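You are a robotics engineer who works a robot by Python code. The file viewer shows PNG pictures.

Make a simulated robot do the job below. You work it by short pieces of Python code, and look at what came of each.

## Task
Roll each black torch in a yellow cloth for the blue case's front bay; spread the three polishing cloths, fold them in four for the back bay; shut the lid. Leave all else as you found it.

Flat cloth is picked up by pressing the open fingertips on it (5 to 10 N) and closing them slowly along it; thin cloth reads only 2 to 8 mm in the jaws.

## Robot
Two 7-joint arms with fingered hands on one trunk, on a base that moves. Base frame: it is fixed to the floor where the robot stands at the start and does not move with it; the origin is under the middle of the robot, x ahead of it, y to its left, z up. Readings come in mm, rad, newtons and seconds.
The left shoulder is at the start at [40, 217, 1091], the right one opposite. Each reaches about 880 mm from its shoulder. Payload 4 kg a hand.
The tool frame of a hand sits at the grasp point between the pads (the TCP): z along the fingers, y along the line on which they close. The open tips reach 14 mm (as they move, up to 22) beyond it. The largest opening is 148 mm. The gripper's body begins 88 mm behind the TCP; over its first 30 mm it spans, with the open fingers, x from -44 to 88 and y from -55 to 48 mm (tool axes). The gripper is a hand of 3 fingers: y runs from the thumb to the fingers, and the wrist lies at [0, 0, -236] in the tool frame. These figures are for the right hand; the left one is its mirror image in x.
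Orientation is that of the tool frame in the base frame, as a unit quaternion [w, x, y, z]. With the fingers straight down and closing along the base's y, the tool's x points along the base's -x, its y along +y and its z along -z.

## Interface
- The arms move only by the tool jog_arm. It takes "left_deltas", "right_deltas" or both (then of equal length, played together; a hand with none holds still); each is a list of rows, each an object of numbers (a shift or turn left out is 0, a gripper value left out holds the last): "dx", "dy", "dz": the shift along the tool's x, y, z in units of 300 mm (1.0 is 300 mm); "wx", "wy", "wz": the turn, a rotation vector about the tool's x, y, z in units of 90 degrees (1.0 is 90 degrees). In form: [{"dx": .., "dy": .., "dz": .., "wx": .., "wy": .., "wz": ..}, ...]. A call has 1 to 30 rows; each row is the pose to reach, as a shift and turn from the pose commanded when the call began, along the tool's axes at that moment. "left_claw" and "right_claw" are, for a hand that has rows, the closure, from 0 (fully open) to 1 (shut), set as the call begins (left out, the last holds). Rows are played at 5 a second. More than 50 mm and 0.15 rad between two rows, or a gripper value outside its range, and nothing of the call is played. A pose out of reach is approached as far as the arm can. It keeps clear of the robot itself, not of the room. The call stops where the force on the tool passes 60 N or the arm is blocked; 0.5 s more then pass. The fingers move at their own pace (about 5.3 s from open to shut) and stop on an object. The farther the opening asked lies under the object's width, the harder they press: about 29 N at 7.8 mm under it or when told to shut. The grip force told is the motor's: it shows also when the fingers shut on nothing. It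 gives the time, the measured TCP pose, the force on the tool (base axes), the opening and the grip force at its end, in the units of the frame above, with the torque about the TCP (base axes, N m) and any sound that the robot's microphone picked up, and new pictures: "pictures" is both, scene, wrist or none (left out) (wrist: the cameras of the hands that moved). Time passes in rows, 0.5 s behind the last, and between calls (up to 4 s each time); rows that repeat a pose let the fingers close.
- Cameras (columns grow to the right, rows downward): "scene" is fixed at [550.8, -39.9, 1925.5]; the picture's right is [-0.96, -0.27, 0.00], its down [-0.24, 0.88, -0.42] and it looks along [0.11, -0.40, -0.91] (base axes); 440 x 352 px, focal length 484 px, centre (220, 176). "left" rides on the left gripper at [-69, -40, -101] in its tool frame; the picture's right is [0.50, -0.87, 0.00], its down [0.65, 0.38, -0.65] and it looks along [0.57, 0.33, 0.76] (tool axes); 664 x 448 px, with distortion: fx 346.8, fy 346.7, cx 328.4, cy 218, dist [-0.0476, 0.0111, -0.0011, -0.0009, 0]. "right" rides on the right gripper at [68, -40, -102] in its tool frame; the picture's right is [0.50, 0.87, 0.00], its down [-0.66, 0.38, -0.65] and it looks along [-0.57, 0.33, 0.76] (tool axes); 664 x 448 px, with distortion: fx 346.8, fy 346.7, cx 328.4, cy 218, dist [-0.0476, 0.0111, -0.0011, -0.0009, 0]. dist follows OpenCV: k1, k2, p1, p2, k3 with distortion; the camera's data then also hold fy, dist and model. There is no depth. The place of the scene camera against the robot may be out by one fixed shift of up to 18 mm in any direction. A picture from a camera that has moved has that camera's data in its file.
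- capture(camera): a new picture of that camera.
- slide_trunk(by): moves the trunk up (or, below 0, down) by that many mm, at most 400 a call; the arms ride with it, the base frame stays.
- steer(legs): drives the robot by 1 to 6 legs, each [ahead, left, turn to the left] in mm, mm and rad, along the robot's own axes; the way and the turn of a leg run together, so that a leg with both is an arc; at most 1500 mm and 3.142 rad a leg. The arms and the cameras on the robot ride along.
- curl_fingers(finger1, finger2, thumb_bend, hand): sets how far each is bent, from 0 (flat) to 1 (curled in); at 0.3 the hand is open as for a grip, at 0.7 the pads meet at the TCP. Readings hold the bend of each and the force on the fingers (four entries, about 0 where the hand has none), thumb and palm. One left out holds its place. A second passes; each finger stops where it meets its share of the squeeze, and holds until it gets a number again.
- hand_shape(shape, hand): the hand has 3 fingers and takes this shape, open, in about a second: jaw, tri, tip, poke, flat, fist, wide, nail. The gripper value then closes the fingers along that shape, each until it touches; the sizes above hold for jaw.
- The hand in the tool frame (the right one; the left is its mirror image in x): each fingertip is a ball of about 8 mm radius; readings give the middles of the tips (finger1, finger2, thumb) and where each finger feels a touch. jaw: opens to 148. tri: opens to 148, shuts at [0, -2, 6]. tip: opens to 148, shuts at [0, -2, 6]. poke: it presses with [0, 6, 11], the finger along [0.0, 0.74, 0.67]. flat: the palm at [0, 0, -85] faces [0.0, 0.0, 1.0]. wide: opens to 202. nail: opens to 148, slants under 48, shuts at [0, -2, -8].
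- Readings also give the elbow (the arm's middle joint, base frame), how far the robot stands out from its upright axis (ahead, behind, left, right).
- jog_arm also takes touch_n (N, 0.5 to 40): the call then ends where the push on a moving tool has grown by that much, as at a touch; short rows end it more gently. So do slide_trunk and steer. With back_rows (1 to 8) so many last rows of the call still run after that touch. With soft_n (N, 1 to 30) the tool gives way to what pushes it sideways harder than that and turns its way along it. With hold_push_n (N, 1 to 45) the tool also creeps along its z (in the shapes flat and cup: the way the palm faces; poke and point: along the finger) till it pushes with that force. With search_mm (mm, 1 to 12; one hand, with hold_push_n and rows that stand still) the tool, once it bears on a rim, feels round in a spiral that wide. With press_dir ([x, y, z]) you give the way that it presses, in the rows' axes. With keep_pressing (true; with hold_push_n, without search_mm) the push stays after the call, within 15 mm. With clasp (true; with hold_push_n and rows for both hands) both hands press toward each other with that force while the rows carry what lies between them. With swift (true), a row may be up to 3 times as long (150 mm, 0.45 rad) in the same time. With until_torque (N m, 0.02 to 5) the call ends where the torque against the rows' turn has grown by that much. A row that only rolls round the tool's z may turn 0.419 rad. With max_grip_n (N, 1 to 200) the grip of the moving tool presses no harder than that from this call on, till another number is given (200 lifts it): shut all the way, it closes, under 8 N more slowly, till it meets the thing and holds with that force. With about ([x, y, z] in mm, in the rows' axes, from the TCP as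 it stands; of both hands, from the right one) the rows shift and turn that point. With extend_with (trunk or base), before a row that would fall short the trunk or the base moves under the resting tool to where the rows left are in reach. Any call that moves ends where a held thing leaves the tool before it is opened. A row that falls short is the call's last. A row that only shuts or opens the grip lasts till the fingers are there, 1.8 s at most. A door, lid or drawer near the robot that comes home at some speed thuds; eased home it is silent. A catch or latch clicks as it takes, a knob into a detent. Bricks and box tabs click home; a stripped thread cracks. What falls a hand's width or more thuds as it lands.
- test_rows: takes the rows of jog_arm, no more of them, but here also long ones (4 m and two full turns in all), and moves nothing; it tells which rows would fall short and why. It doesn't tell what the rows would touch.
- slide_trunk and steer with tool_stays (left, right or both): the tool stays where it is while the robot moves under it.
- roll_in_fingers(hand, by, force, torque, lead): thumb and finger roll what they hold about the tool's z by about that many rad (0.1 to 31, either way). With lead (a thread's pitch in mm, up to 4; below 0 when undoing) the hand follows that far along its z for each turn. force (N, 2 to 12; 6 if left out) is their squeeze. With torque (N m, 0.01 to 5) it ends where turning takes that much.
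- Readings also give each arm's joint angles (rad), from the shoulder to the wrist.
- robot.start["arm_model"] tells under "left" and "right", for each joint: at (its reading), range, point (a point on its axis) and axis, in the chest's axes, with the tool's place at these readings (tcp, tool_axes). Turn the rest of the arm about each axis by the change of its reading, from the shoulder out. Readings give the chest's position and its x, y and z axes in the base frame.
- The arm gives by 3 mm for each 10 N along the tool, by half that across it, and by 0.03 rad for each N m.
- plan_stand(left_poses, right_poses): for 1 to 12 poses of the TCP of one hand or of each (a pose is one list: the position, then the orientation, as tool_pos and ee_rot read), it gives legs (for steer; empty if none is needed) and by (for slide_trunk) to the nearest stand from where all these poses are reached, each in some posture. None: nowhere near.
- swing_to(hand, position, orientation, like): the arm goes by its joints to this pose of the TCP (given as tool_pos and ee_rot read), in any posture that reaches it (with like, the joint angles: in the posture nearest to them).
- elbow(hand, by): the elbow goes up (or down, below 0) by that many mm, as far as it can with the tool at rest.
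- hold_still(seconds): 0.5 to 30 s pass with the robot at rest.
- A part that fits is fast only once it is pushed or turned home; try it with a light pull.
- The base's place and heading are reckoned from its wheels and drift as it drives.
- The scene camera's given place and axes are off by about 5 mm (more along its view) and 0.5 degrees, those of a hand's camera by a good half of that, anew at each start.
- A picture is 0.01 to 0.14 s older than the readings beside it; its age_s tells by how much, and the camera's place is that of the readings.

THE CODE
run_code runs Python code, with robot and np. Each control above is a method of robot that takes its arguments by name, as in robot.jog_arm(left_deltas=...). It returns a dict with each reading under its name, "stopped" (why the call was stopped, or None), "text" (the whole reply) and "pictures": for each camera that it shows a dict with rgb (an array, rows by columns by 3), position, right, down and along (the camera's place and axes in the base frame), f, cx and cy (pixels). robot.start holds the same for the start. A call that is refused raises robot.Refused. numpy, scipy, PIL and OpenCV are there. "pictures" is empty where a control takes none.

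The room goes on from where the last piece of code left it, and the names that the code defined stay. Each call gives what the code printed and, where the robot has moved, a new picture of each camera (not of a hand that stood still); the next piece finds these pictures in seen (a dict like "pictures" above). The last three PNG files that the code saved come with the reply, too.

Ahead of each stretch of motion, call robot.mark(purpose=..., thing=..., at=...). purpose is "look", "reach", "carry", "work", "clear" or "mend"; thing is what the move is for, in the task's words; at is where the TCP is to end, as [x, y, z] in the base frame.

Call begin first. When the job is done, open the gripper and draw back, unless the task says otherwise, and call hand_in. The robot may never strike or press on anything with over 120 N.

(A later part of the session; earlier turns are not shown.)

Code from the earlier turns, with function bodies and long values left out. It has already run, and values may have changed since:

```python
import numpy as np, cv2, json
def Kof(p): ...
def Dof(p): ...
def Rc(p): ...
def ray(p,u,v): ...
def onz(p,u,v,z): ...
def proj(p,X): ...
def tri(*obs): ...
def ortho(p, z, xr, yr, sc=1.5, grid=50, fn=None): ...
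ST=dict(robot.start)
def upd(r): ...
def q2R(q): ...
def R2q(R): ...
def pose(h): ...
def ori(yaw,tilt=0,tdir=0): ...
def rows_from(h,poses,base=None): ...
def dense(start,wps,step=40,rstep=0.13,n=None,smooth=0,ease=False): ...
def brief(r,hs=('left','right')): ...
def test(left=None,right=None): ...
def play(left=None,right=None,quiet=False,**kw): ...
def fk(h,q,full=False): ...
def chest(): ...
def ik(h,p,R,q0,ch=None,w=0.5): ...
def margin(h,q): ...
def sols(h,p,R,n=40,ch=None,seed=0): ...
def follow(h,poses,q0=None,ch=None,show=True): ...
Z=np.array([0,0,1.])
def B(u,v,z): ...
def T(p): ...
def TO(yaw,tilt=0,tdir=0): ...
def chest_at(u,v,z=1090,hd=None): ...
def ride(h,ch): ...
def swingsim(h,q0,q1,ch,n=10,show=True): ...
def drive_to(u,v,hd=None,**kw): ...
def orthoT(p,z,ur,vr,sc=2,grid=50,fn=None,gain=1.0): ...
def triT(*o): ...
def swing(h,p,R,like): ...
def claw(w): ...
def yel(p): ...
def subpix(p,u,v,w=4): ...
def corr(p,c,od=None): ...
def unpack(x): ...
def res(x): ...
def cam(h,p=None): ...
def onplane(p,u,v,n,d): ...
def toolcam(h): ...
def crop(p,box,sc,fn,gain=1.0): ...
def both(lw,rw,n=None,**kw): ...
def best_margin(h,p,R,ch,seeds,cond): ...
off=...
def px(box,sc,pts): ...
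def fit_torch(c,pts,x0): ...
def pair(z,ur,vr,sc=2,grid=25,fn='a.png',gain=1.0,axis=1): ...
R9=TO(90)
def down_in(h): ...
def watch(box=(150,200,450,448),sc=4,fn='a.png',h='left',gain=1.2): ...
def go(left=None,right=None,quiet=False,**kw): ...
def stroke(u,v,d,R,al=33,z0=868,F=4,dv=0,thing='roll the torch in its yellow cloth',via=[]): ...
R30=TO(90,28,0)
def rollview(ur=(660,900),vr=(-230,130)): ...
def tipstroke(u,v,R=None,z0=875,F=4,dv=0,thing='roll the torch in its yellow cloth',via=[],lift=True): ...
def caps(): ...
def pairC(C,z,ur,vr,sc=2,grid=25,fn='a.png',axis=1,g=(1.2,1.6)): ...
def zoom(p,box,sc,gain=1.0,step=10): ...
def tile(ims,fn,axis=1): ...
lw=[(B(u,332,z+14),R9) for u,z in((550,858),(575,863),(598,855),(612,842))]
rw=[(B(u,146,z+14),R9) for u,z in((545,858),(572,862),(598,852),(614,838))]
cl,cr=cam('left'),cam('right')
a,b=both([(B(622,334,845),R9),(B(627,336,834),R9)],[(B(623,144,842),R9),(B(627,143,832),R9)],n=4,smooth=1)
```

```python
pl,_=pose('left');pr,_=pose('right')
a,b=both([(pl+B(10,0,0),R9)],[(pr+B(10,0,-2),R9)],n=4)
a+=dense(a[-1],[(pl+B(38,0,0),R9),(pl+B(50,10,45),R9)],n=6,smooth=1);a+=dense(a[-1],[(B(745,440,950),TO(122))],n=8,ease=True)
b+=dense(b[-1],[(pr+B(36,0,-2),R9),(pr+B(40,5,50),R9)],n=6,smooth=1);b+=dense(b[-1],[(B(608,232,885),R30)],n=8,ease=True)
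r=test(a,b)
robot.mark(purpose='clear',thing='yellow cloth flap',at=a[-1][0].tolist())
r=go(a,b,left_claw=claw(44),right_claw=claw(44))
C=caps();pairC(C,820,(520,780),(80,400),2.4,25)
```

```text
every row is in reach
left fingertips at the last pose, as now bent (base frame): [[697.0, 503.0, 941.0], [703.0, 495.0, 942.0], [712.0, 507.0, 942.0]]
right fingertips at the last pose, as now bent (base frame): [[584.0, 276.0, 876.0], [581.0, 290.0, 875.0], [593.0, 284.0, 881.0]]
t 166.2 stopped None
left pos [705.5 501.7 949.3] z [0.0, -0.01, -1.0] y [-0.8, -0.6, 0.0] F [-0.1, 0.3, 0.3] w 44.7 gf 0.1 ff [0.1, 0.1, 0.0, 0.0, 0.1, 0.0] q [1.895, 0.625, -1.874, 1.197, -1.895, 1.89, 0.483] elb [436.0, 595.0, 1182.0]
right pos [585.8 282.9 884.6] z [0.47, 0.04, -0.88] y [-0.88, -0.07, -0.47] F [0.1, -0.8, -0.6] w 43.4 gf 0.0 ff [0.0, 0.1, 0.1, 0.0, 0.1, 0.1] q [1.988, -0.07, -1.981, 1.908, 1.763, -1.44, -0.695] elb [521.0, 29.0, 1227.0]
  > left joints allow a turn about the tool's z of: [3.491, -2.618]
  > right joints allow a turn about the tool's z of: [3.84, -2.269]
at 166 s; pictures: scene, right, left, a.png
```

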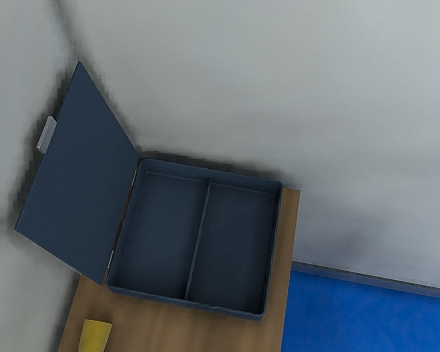

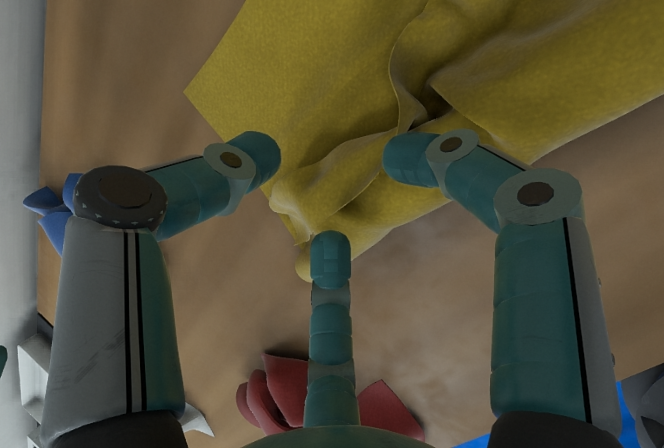

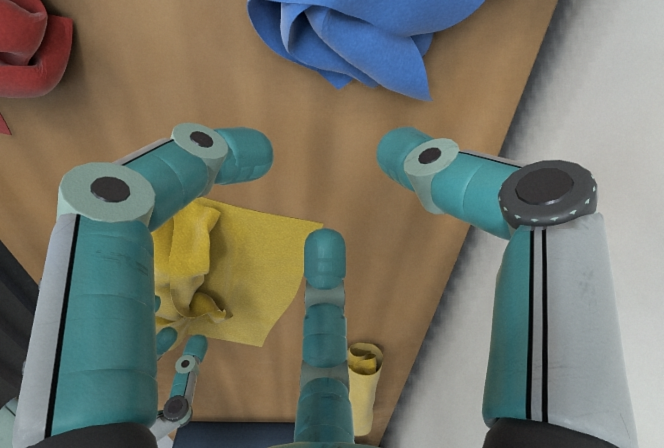

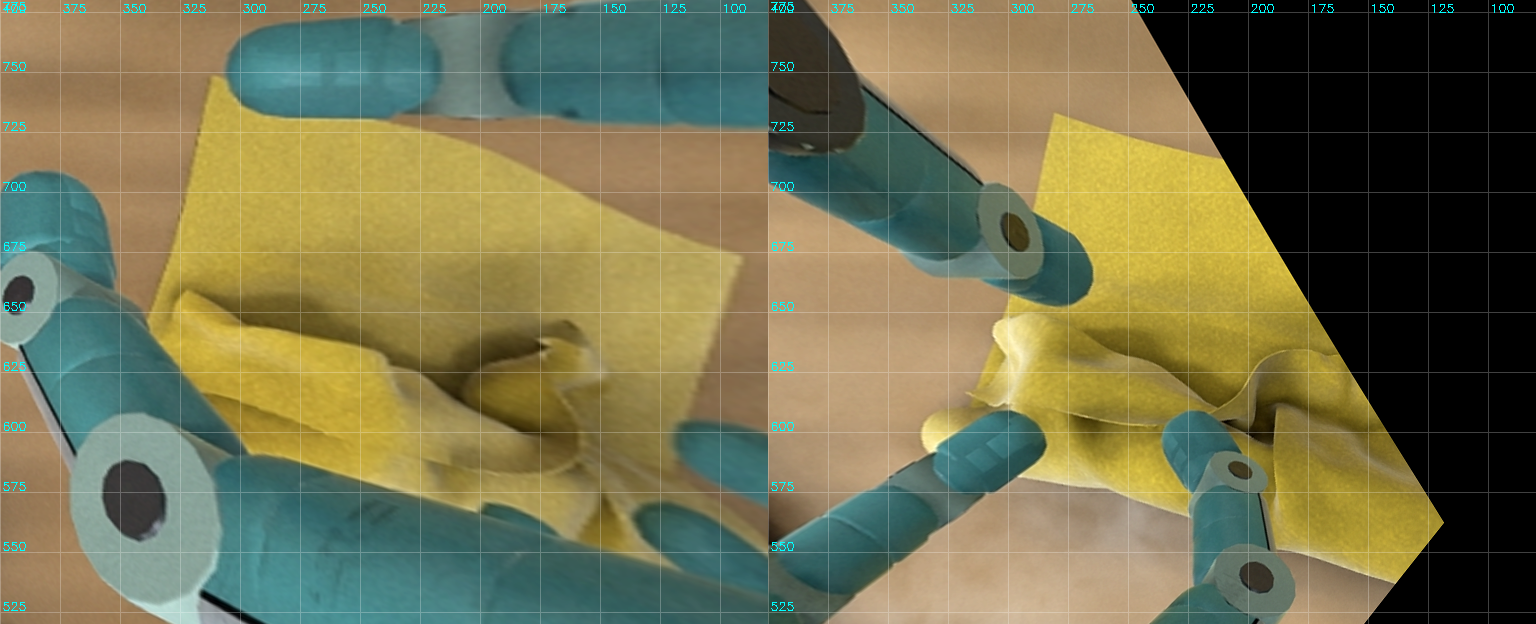

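```python
tile([zoom(C['left'],(130,170,330,400),4,1.25,20)],'a.png')
tile([zoom(C['right'],(240,0,664,300),3,1.9,20)],'b.png')
pairC(C,801,(480,780),(50,400),2.2,25,'c.png')
```

```text
at 166 s; pictures: a.png, b.png, c.png
```

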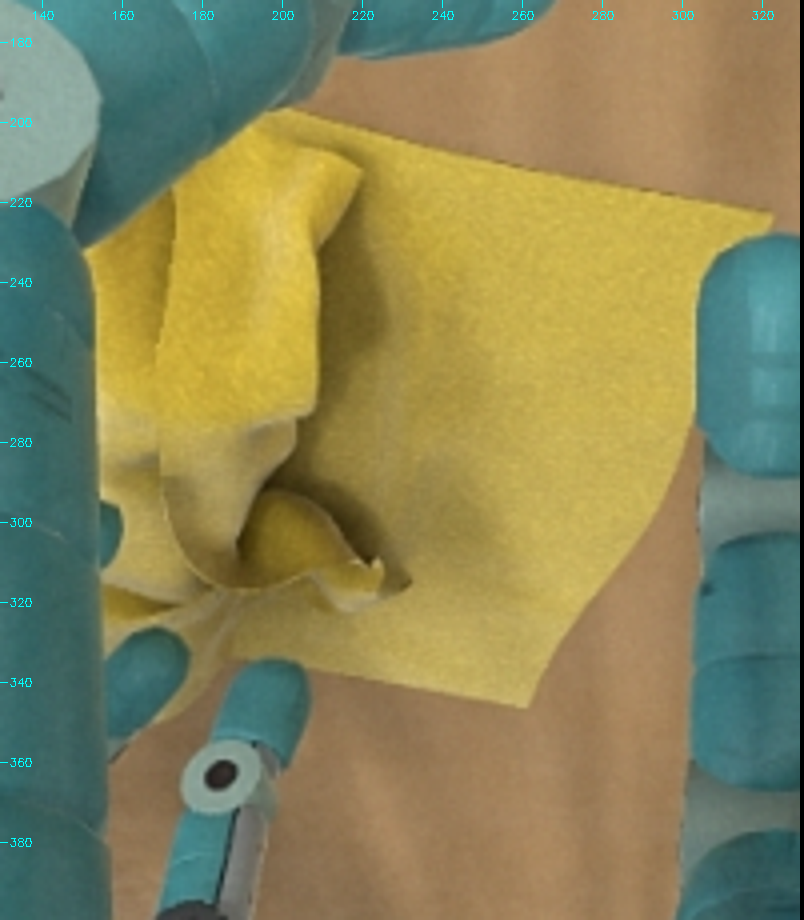

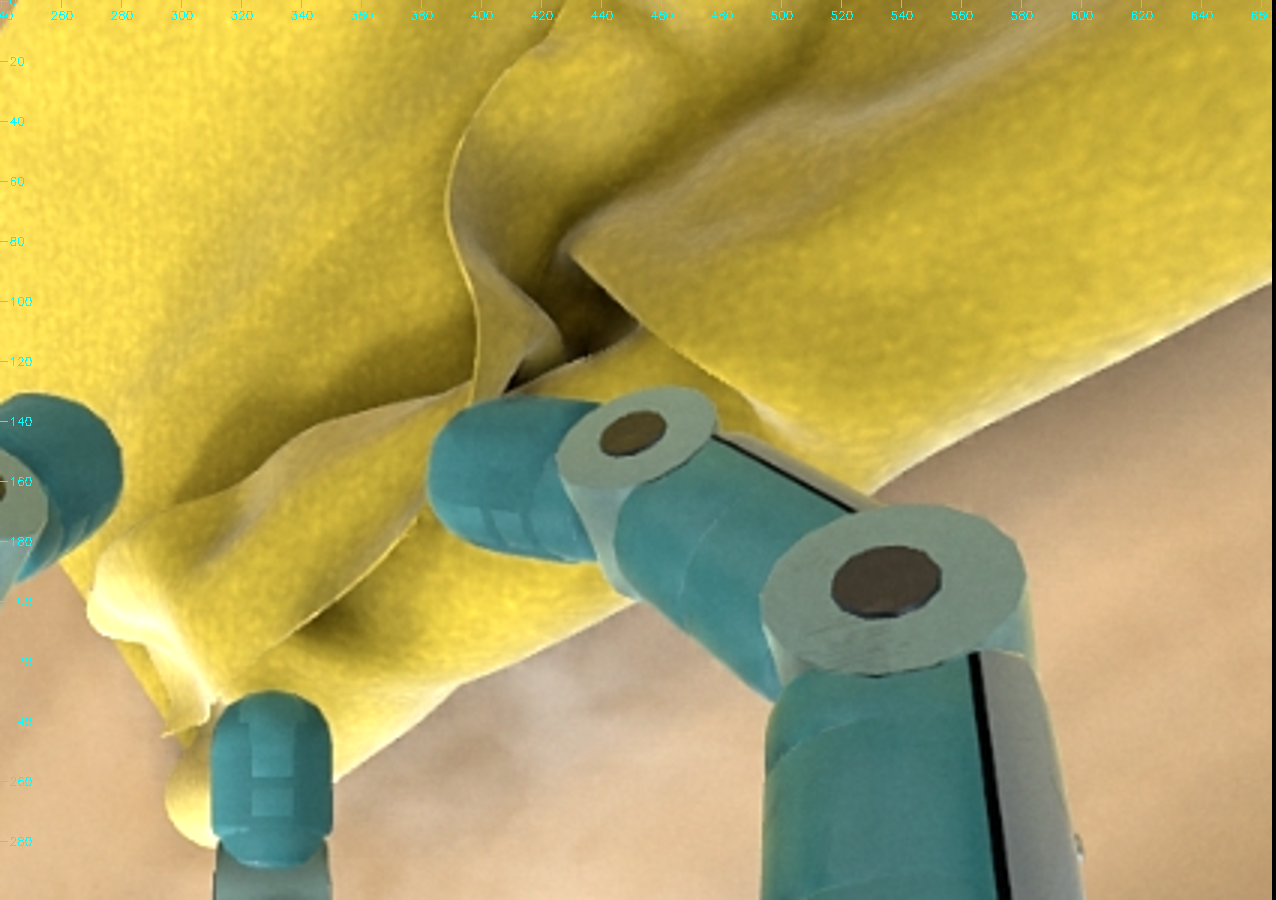

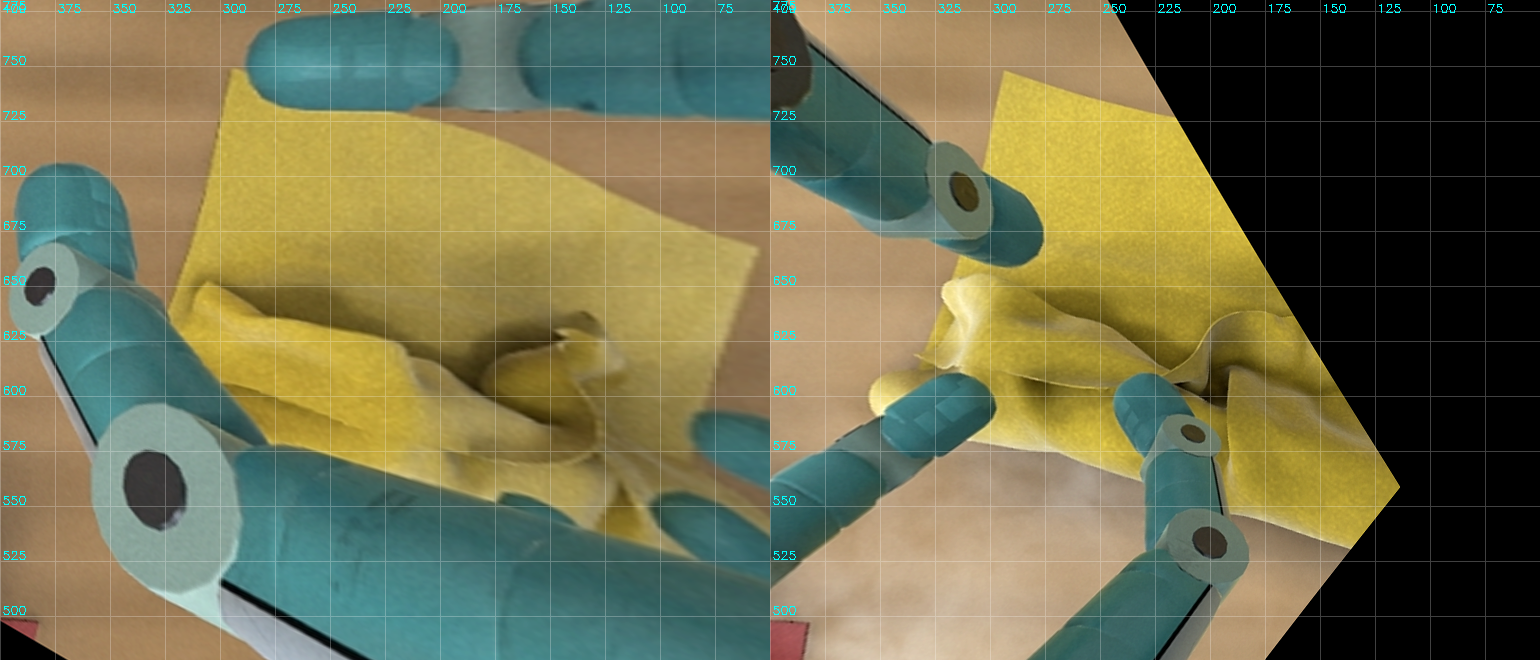

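```python
def tips2(c,hd,ahead=5,z0=851,F=4,lift=True,thing='roll the second torch in its yellow cloth',nxt=29):
    """c: roll centre (u,v); hd: rolling heading (deg); z0: start height of tip centres"""
    D=B(np.cos(np.radians(hd)),np.sin(np.radians(hd)),0);R=TO(90+hd,28,hd);off=-R.apply([0,15,6.])
    tip=B(c[0],c[1],z0)+D*ahead
    robot.mark(purpose='work',thing=thing,at=(tip+off+D*52-Z*24).tolist())
    go(right=dense(pose('right'),[(tip+off,R)],step=14,smooth=1),quiet=True)
    r=play(right=[pose('right')]*6,hold_push_n=F,press_dir=down_in('right'),quiet=True)
    p,R=pose('right');print('touch tip',T(p-off),ST['right_ft_force'],ST['right_finger forces'],ST['right_ft_torque'])
    if T(p-off)[2]<837: print('too low: not on the torch');return
    prof=((4,0),(8,0),(12,.5),(16,1),(20,2),(24,3),(28,4.5),(32,6.5),(36,8.5),(40,10.5),(44,13),(48,15.5),(52,18))
    r=play(right=[(p+D*du-Z*dz,R) for du,dz in prof],hold_push_n=F,press_dir=down_in('right'),quiet=True);print('end tip',T(pose('right')[0]-off),ST['right_ft_force'],r['stopped'])
    if lift:
        p,R=pose('right');e=tip+off+D*nxt;e[2]=866+off[2];go(right=dense((p,R),[(p+D*2+Z*24,R),(e,R)],step=12),quiet=True)
tips2((577,198),-17,z0=854)
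C=caps();pairC(C,822,(500,780),(50,360),2.4,25)
tile([zoom(C['left'],(130,170,330,400),4,1.25,20)],'b.png')
```

```text
touch tip [581.8 197.7 851.1] [-0.6, -0.5, 4.5] [0.1, 4.6, 0.1, 0.0, 0.1, 0.1] [0.31, -0.05, 0.14]
end tip [631.1 181.8 839.3] [0.0, -1.6, 0.3] None
at 174 s; pictures: scene, right, a.png, b.png
```

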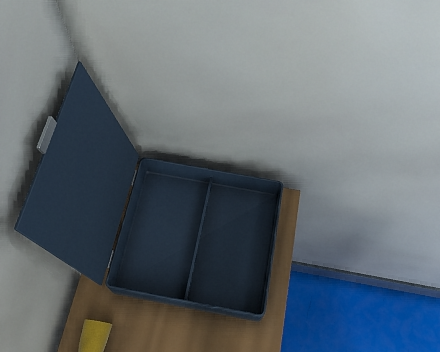

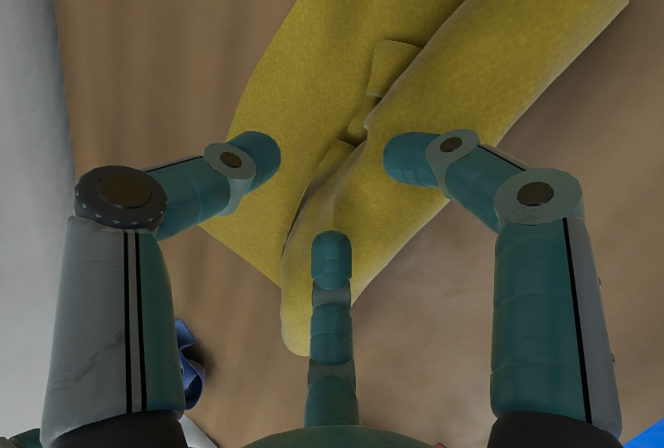

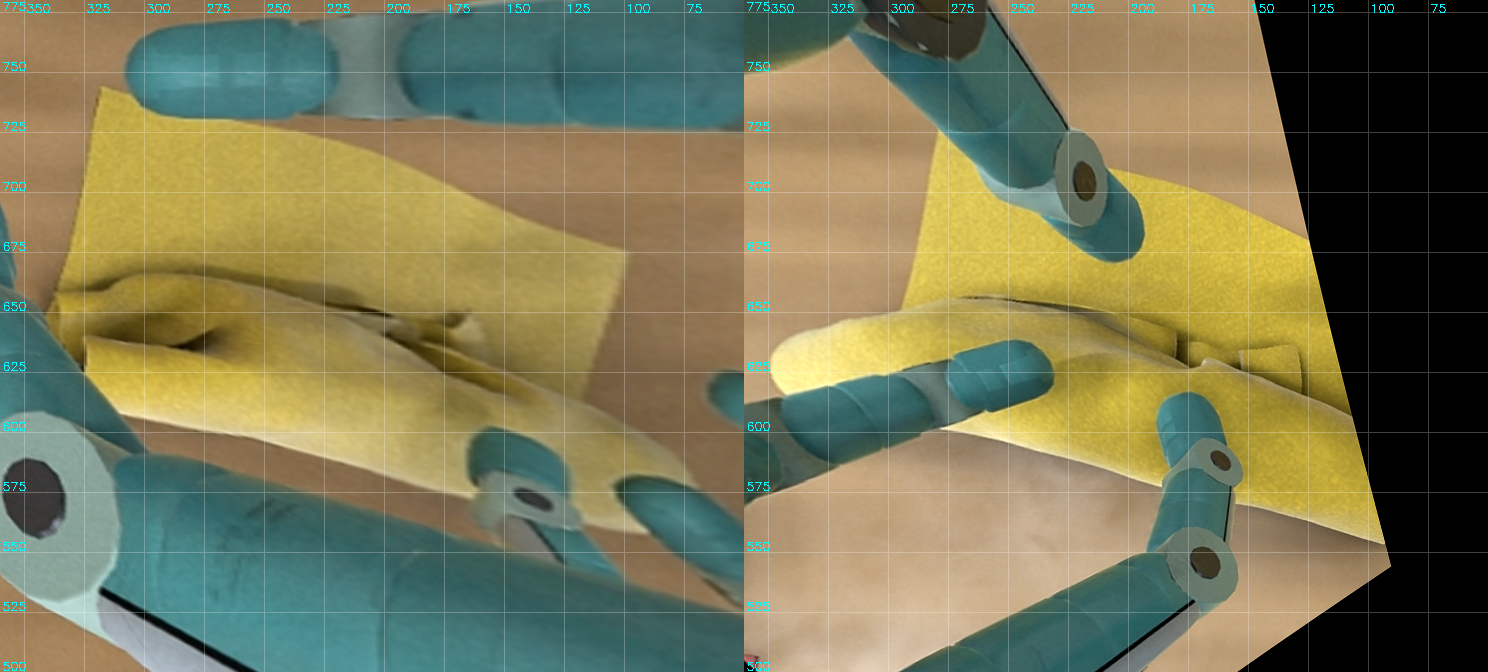

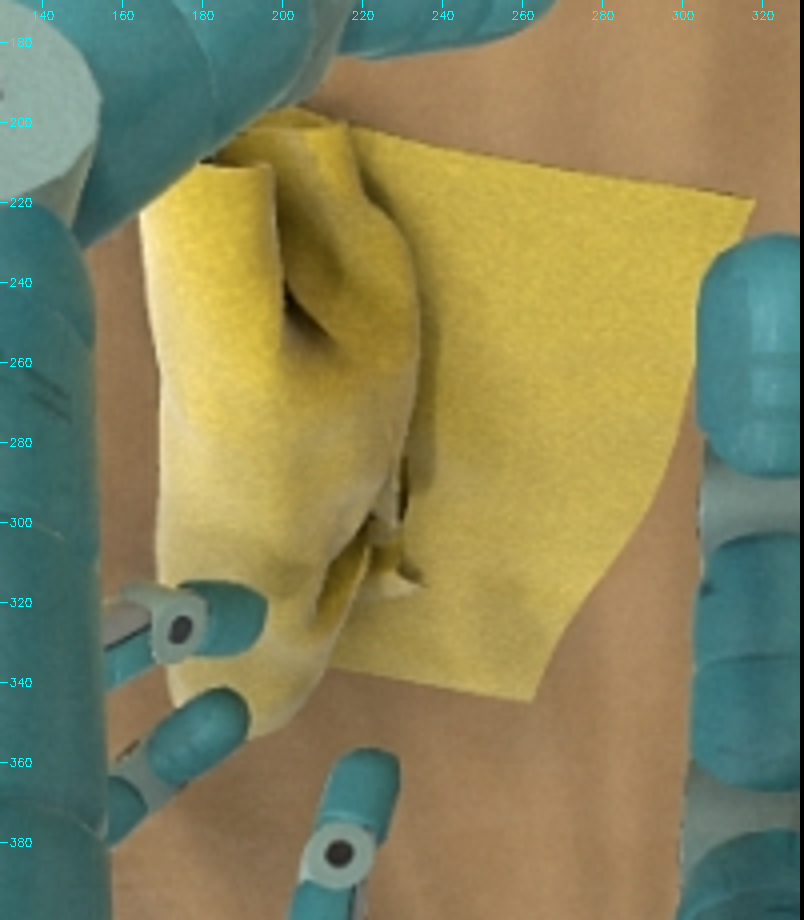

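```python
tips2((601,177),-17,z0=856)
def lookB():
    global C
    C=caps();pairC(C,822,(520,800),(30,340),2.4,25)
    tile([zoom(C['left'],(130,170,390,420),3.5,1.25,20)],'b.png')
lookB()
```

```text
touch tip [605.8 175.2 846.6] [0.8, -0.9, 0.6] [0.1, 0.8, 0.0, 0.1, 0.0, 0.0] [0.11, 0.07, 0.07]
end tip [655.8 160.6 830.1] [-0.3, -1.0, -0.6] None
at 181 s; pictures: scene, right, a.png, b.png
```

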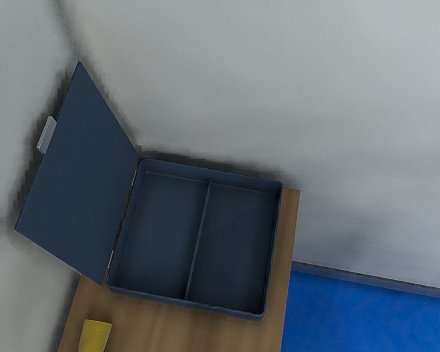

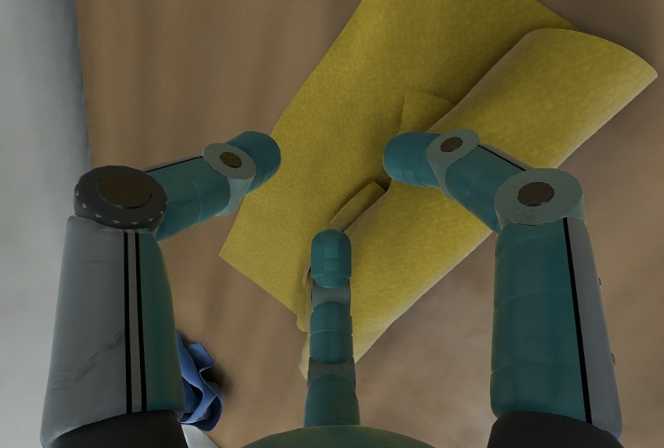

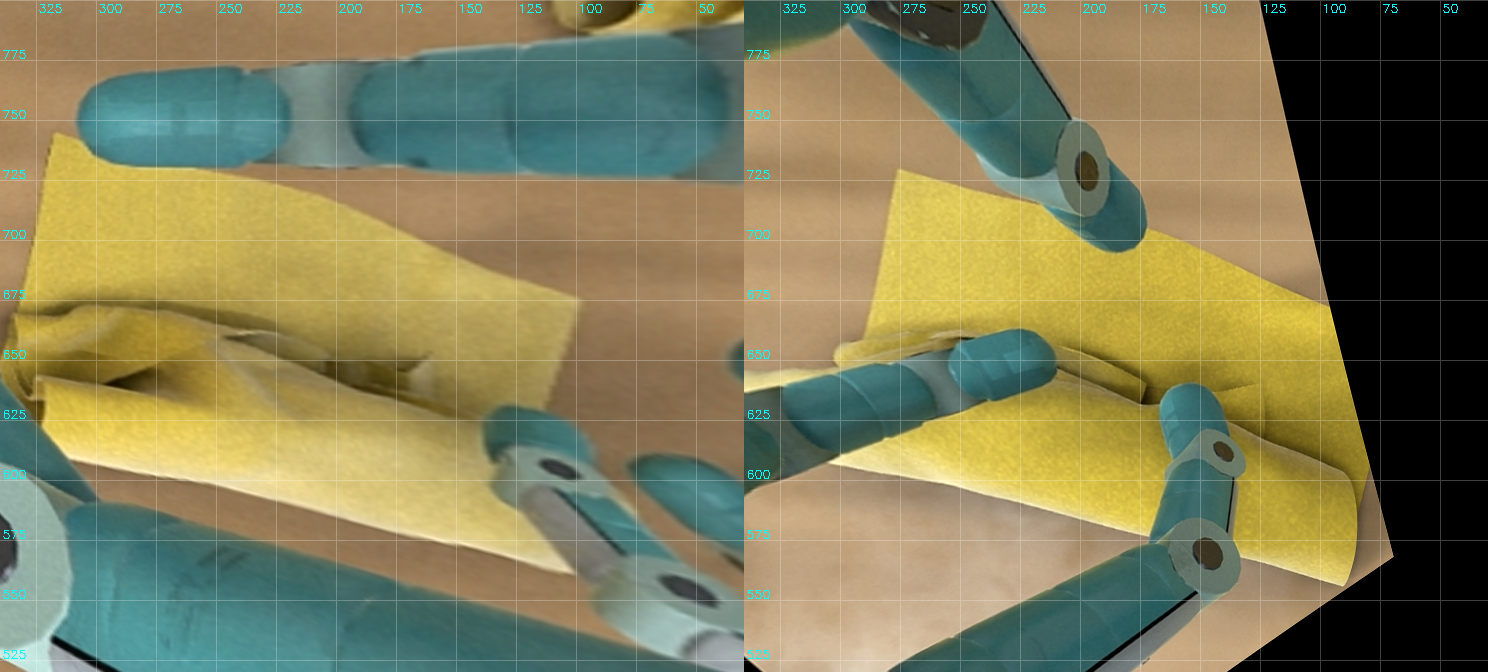

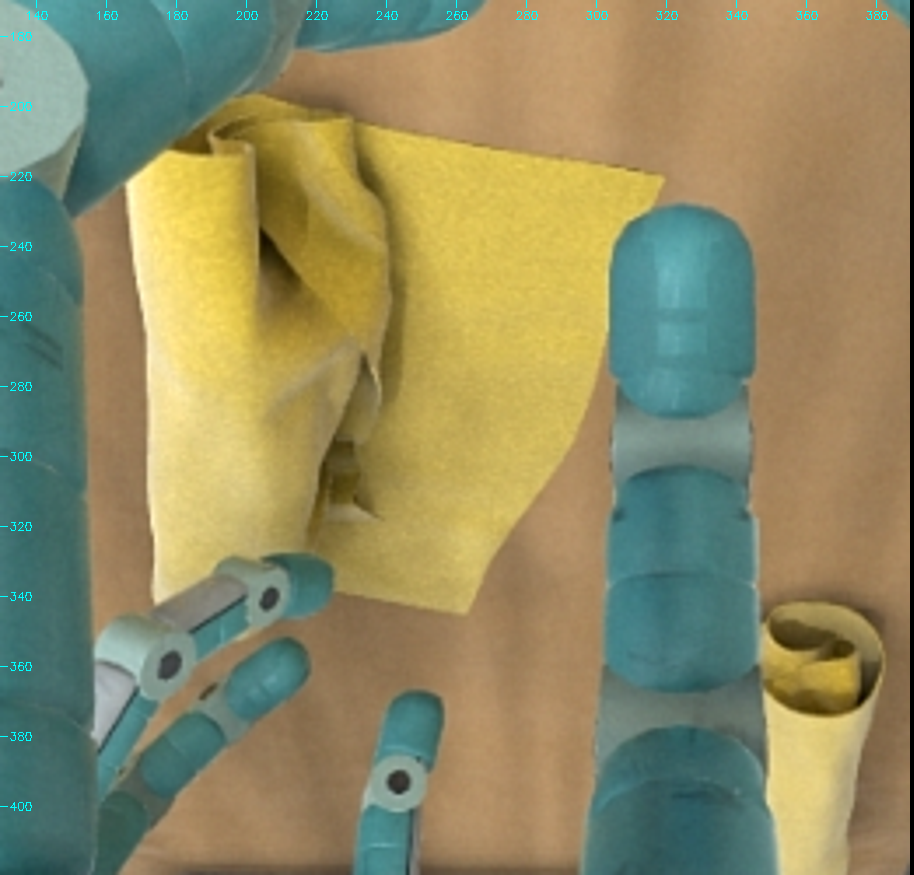

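```python
def press_down(h='right',F=6,n=6,tries=3):
    f0=ST[h+'_ft_force'][2]
    for i in range(tries):
        r=play(**{h:[pose(h)]*n},hold_push_n=F,press_dir=down_in(h),quiet=True);n=3
        if ST[h+'_ft_force'][2]>F*0.65-0.8: break
    return r
def tips_start(c,hd,ahead=5,z0=851,F=6,thing='roll the second torch in its yellow cloth'):
    global D,off
    D=B(np.cos(np.radians(hd)),np.sin(np.radians(hd)),0);R=TO(90+hd,28,hd);off=-R.apply([0,15,6.])
    tip=B(c[0],c[1],z0)+D*ahead
    robot.mark(purpose='work',thing=thing,at=(tip+off+D*52-Z*24).tolist())
    go(right=dense(pose('right'),[(tip+off,R)],step=14,smooth=1),quiet=True)
    press_down(F=F)
    print('touch tip',T(pose('right')[0]-off),ST['right_ft_force'],ST['right_finger forces'])
def tips_push(prof,F=6):
    p,R=pose('right')
    r=play(right=[(p+D*du-Z*dz,R) for du,dz in prof],hold_push_n=F,press_dir=down_in('right'),quiet=True);print('end tip',T(pose('right')[0]-off),ST['right_ft_force'],ST['right_finger forces'],r['stopped'])
PROF=((4,0),(8,0),(12,.5),(16,1),(20,2),(24,3),(28,4.5),(32,6.5),(36,8.5),(40,10.5),(44,13),(48,15.5),(52,18))
tips_start((605,183),-17,ahead=3,z0=850)
tips_push(PROF[:11])
lookB()
```

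```text
touch tip [608.1 183.  843.9] [0.4, -1.4, 5.2] [0.6, 4.9, 0.0, 0.0, 0.0, 0.0]
end tip [650.2 169.7 835.8] [0.1, -0.9, 2.0] [0.1, 0.0, 0.0, 0.0, 0.0, 0.1] None
at 186 s; pictures: scene, right, a.png, b.png
```

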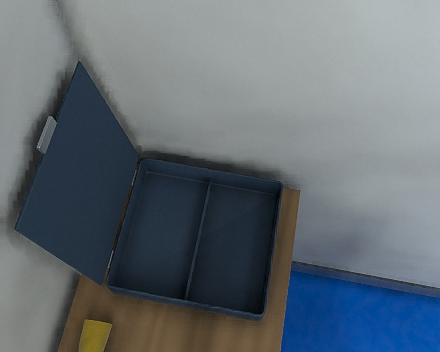

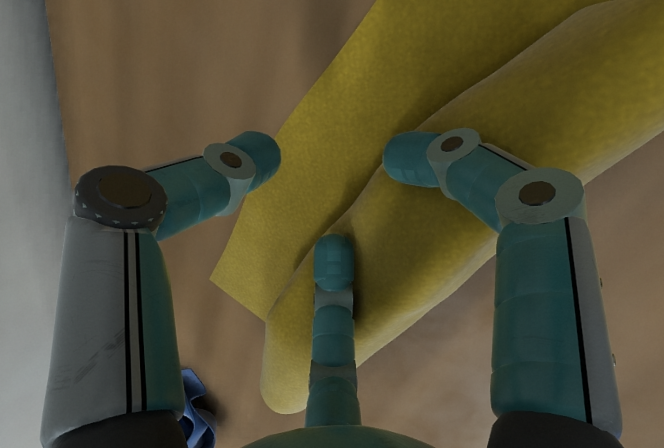

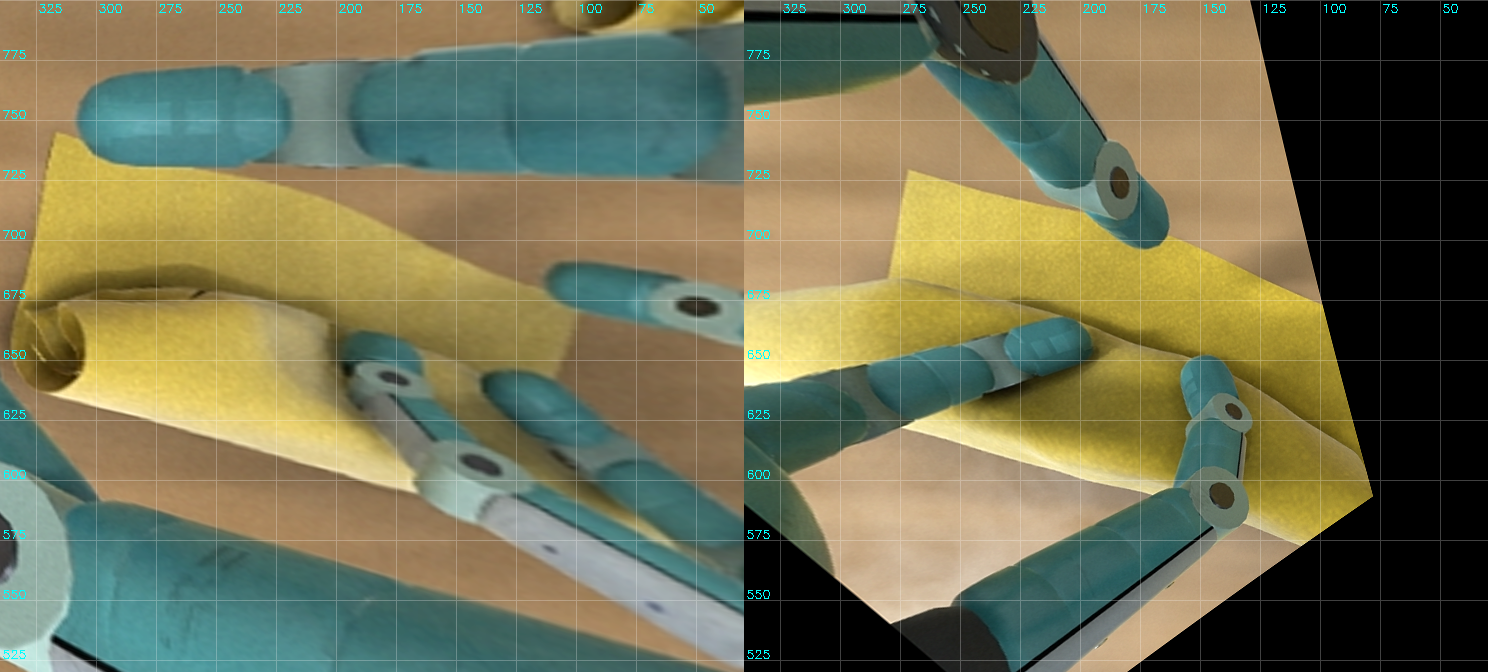

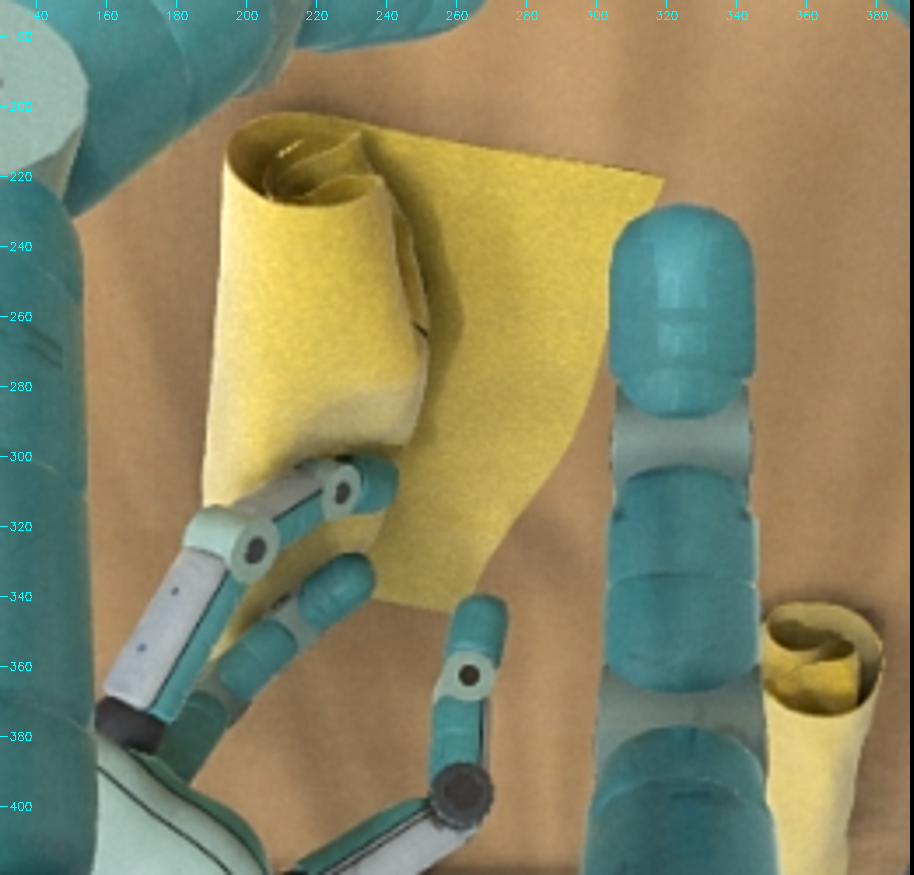

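```python
tips_push(((4,2.5),(8,5),(12,7.5),(15,10)),F=4)
def tips_lift(back=22):
    p,R=pose('right');e=p-D*back;e[2]=866+off[2];go(right=dense((p,R),[(p+D*2+Z*26,R),(e,R)],step=12),quiet=True)
tips_lift(26)
lookB()
```

```text
end tip [664.1 164.7 819.8] [0.1, -1.0, -0.2] [0.0, 0.0, 0.1, 0.0, 0.0, 0.0] None
at 189 s; pictures: scene, right, a.png, b.png
```

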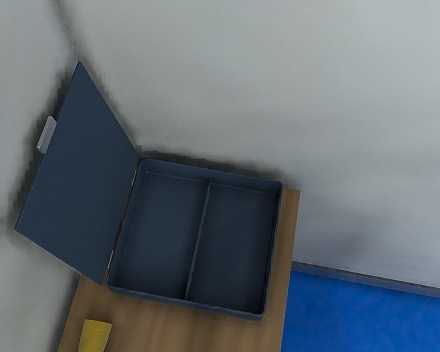

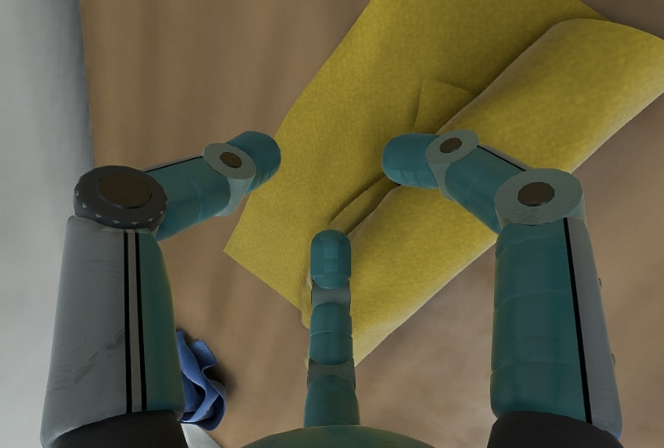

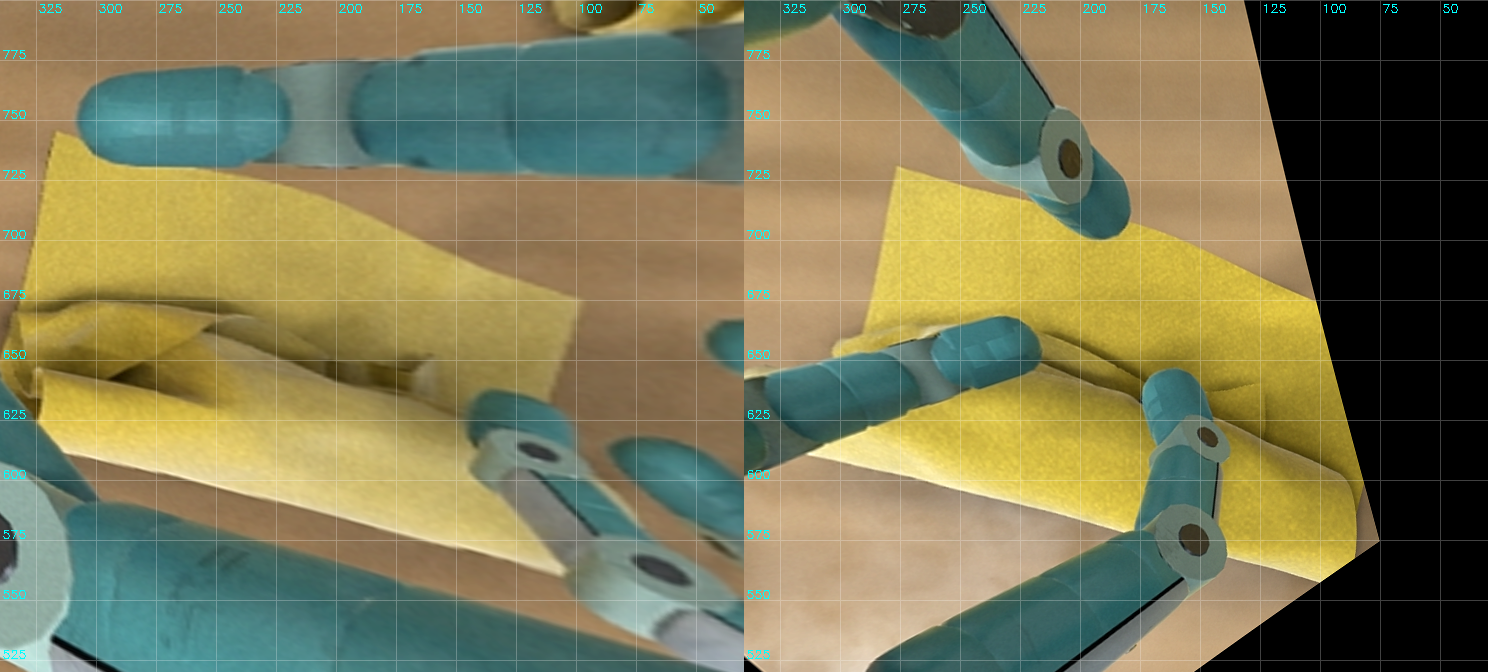

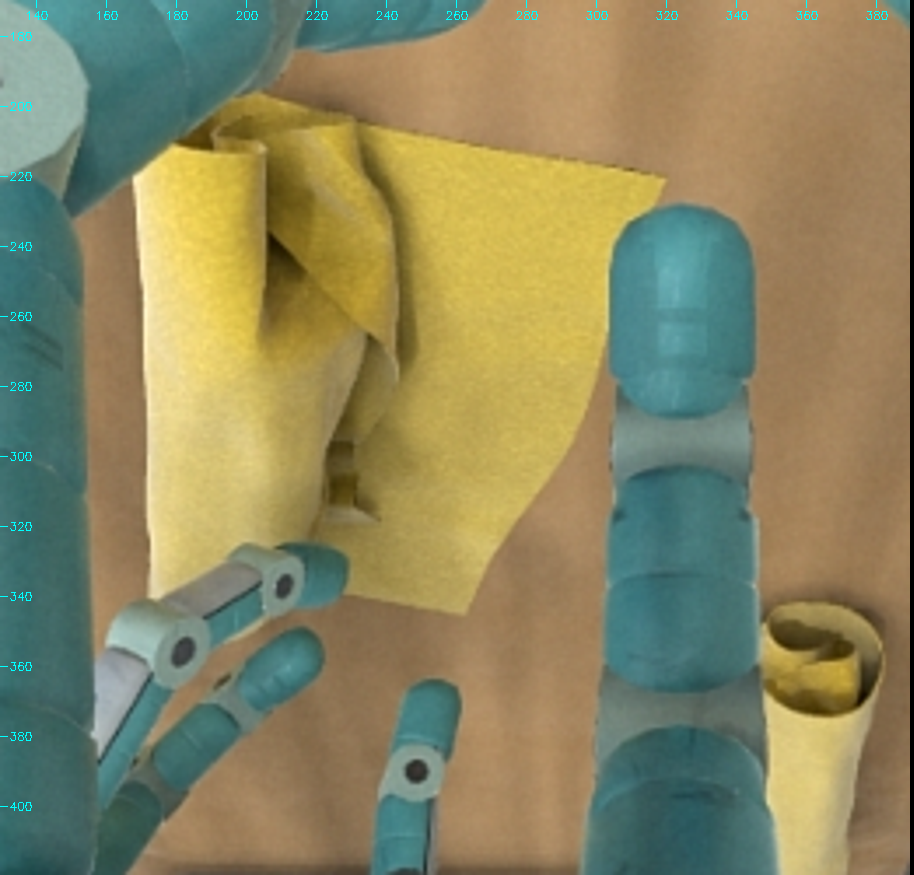

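```python
def prof(th0,th1,step=4.5,Rr=29,r=21):
    ph=np.linspace(0,np.radians(th1-th0)/0.72,200);th=np.radians(th0)+0.72*ph
    u=r*ph+Rr*(np.sin(th)-np.sin(th[0]));dz=Rr*(np.cos(th[0])-np.cos(th))
    uu=np.linspace(0,u[-1],int(round(u[-1]/step))+1)[1:];return list(zip(uu,np.interp(uu,u,dz)))
tips_start((606,186),-17,ahead=-12,z0=850,F=5)
tips_push(prof(-24,46),F=5)
lookB()
```

```text
touch tip [594.3 190.3 843.7] [-0.8, -0.6, 5.2] [0.0, 5.6, 0.0, 0.1, 0.0, 0.0]
end tip [660.6 169.4 839.7] [0.1, -0.8, 2.9] [0.0, 0.2, 0.0, 0.2, 0.0, 0.0] None
at 196 s; pictures: scene, right, a.png, b.png
```

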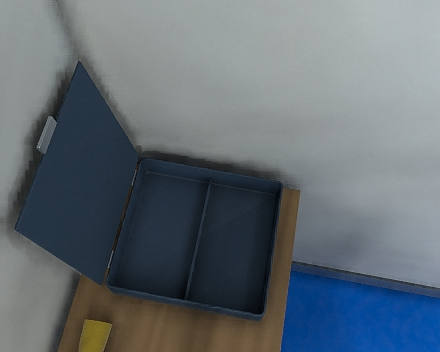

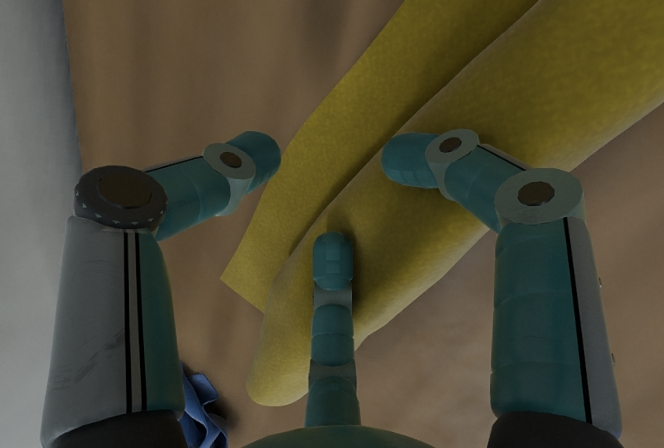

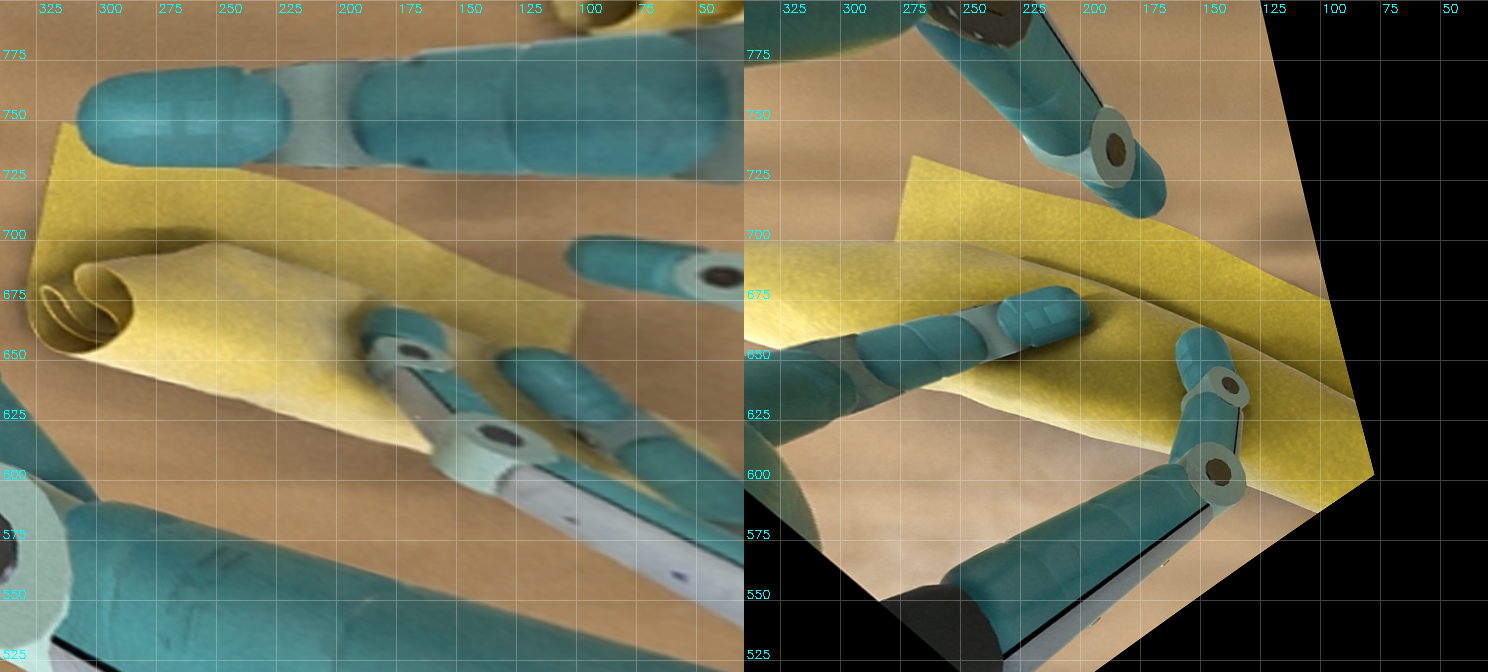

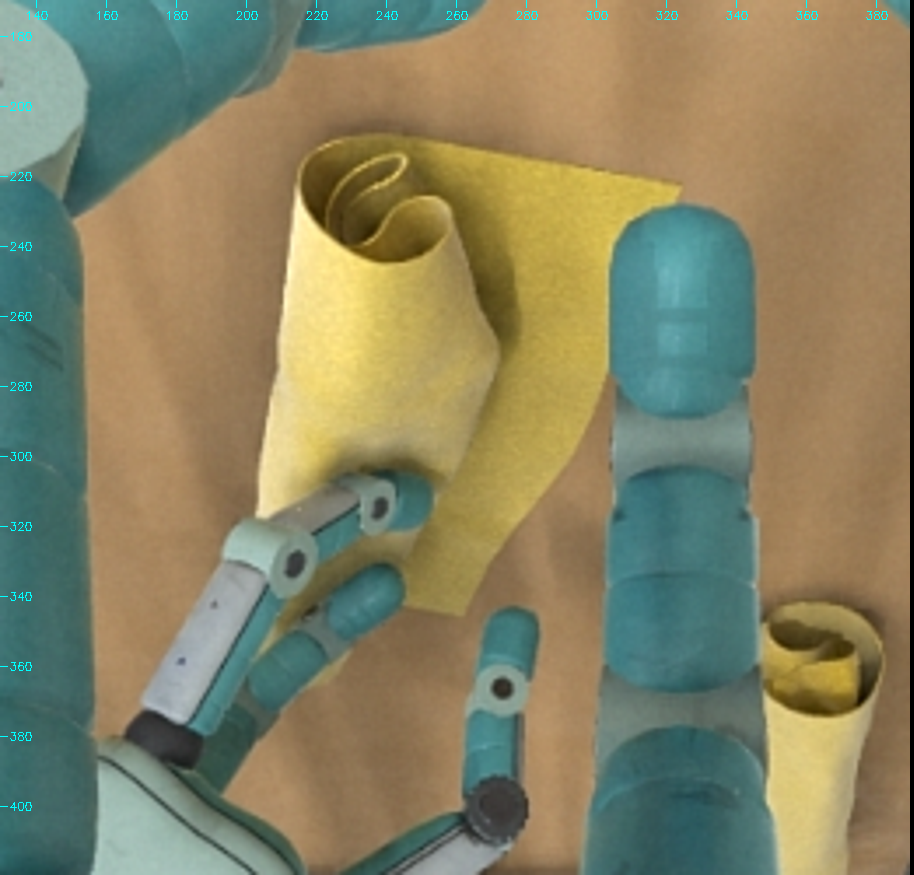

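```python
tips_push(((4,1.5),(8,3),(12,5),(16,7)),F=5)
tips_lift(36)
lookB()
```

```text
end tip [675.3 164.1 830.7] [-0.1, -1.1, -0.6] [0.0, 0.1, 0.1, 0.0, 0.0, 0.1] None
at 199 s; pictures: scene, right, a.png, b.png
```

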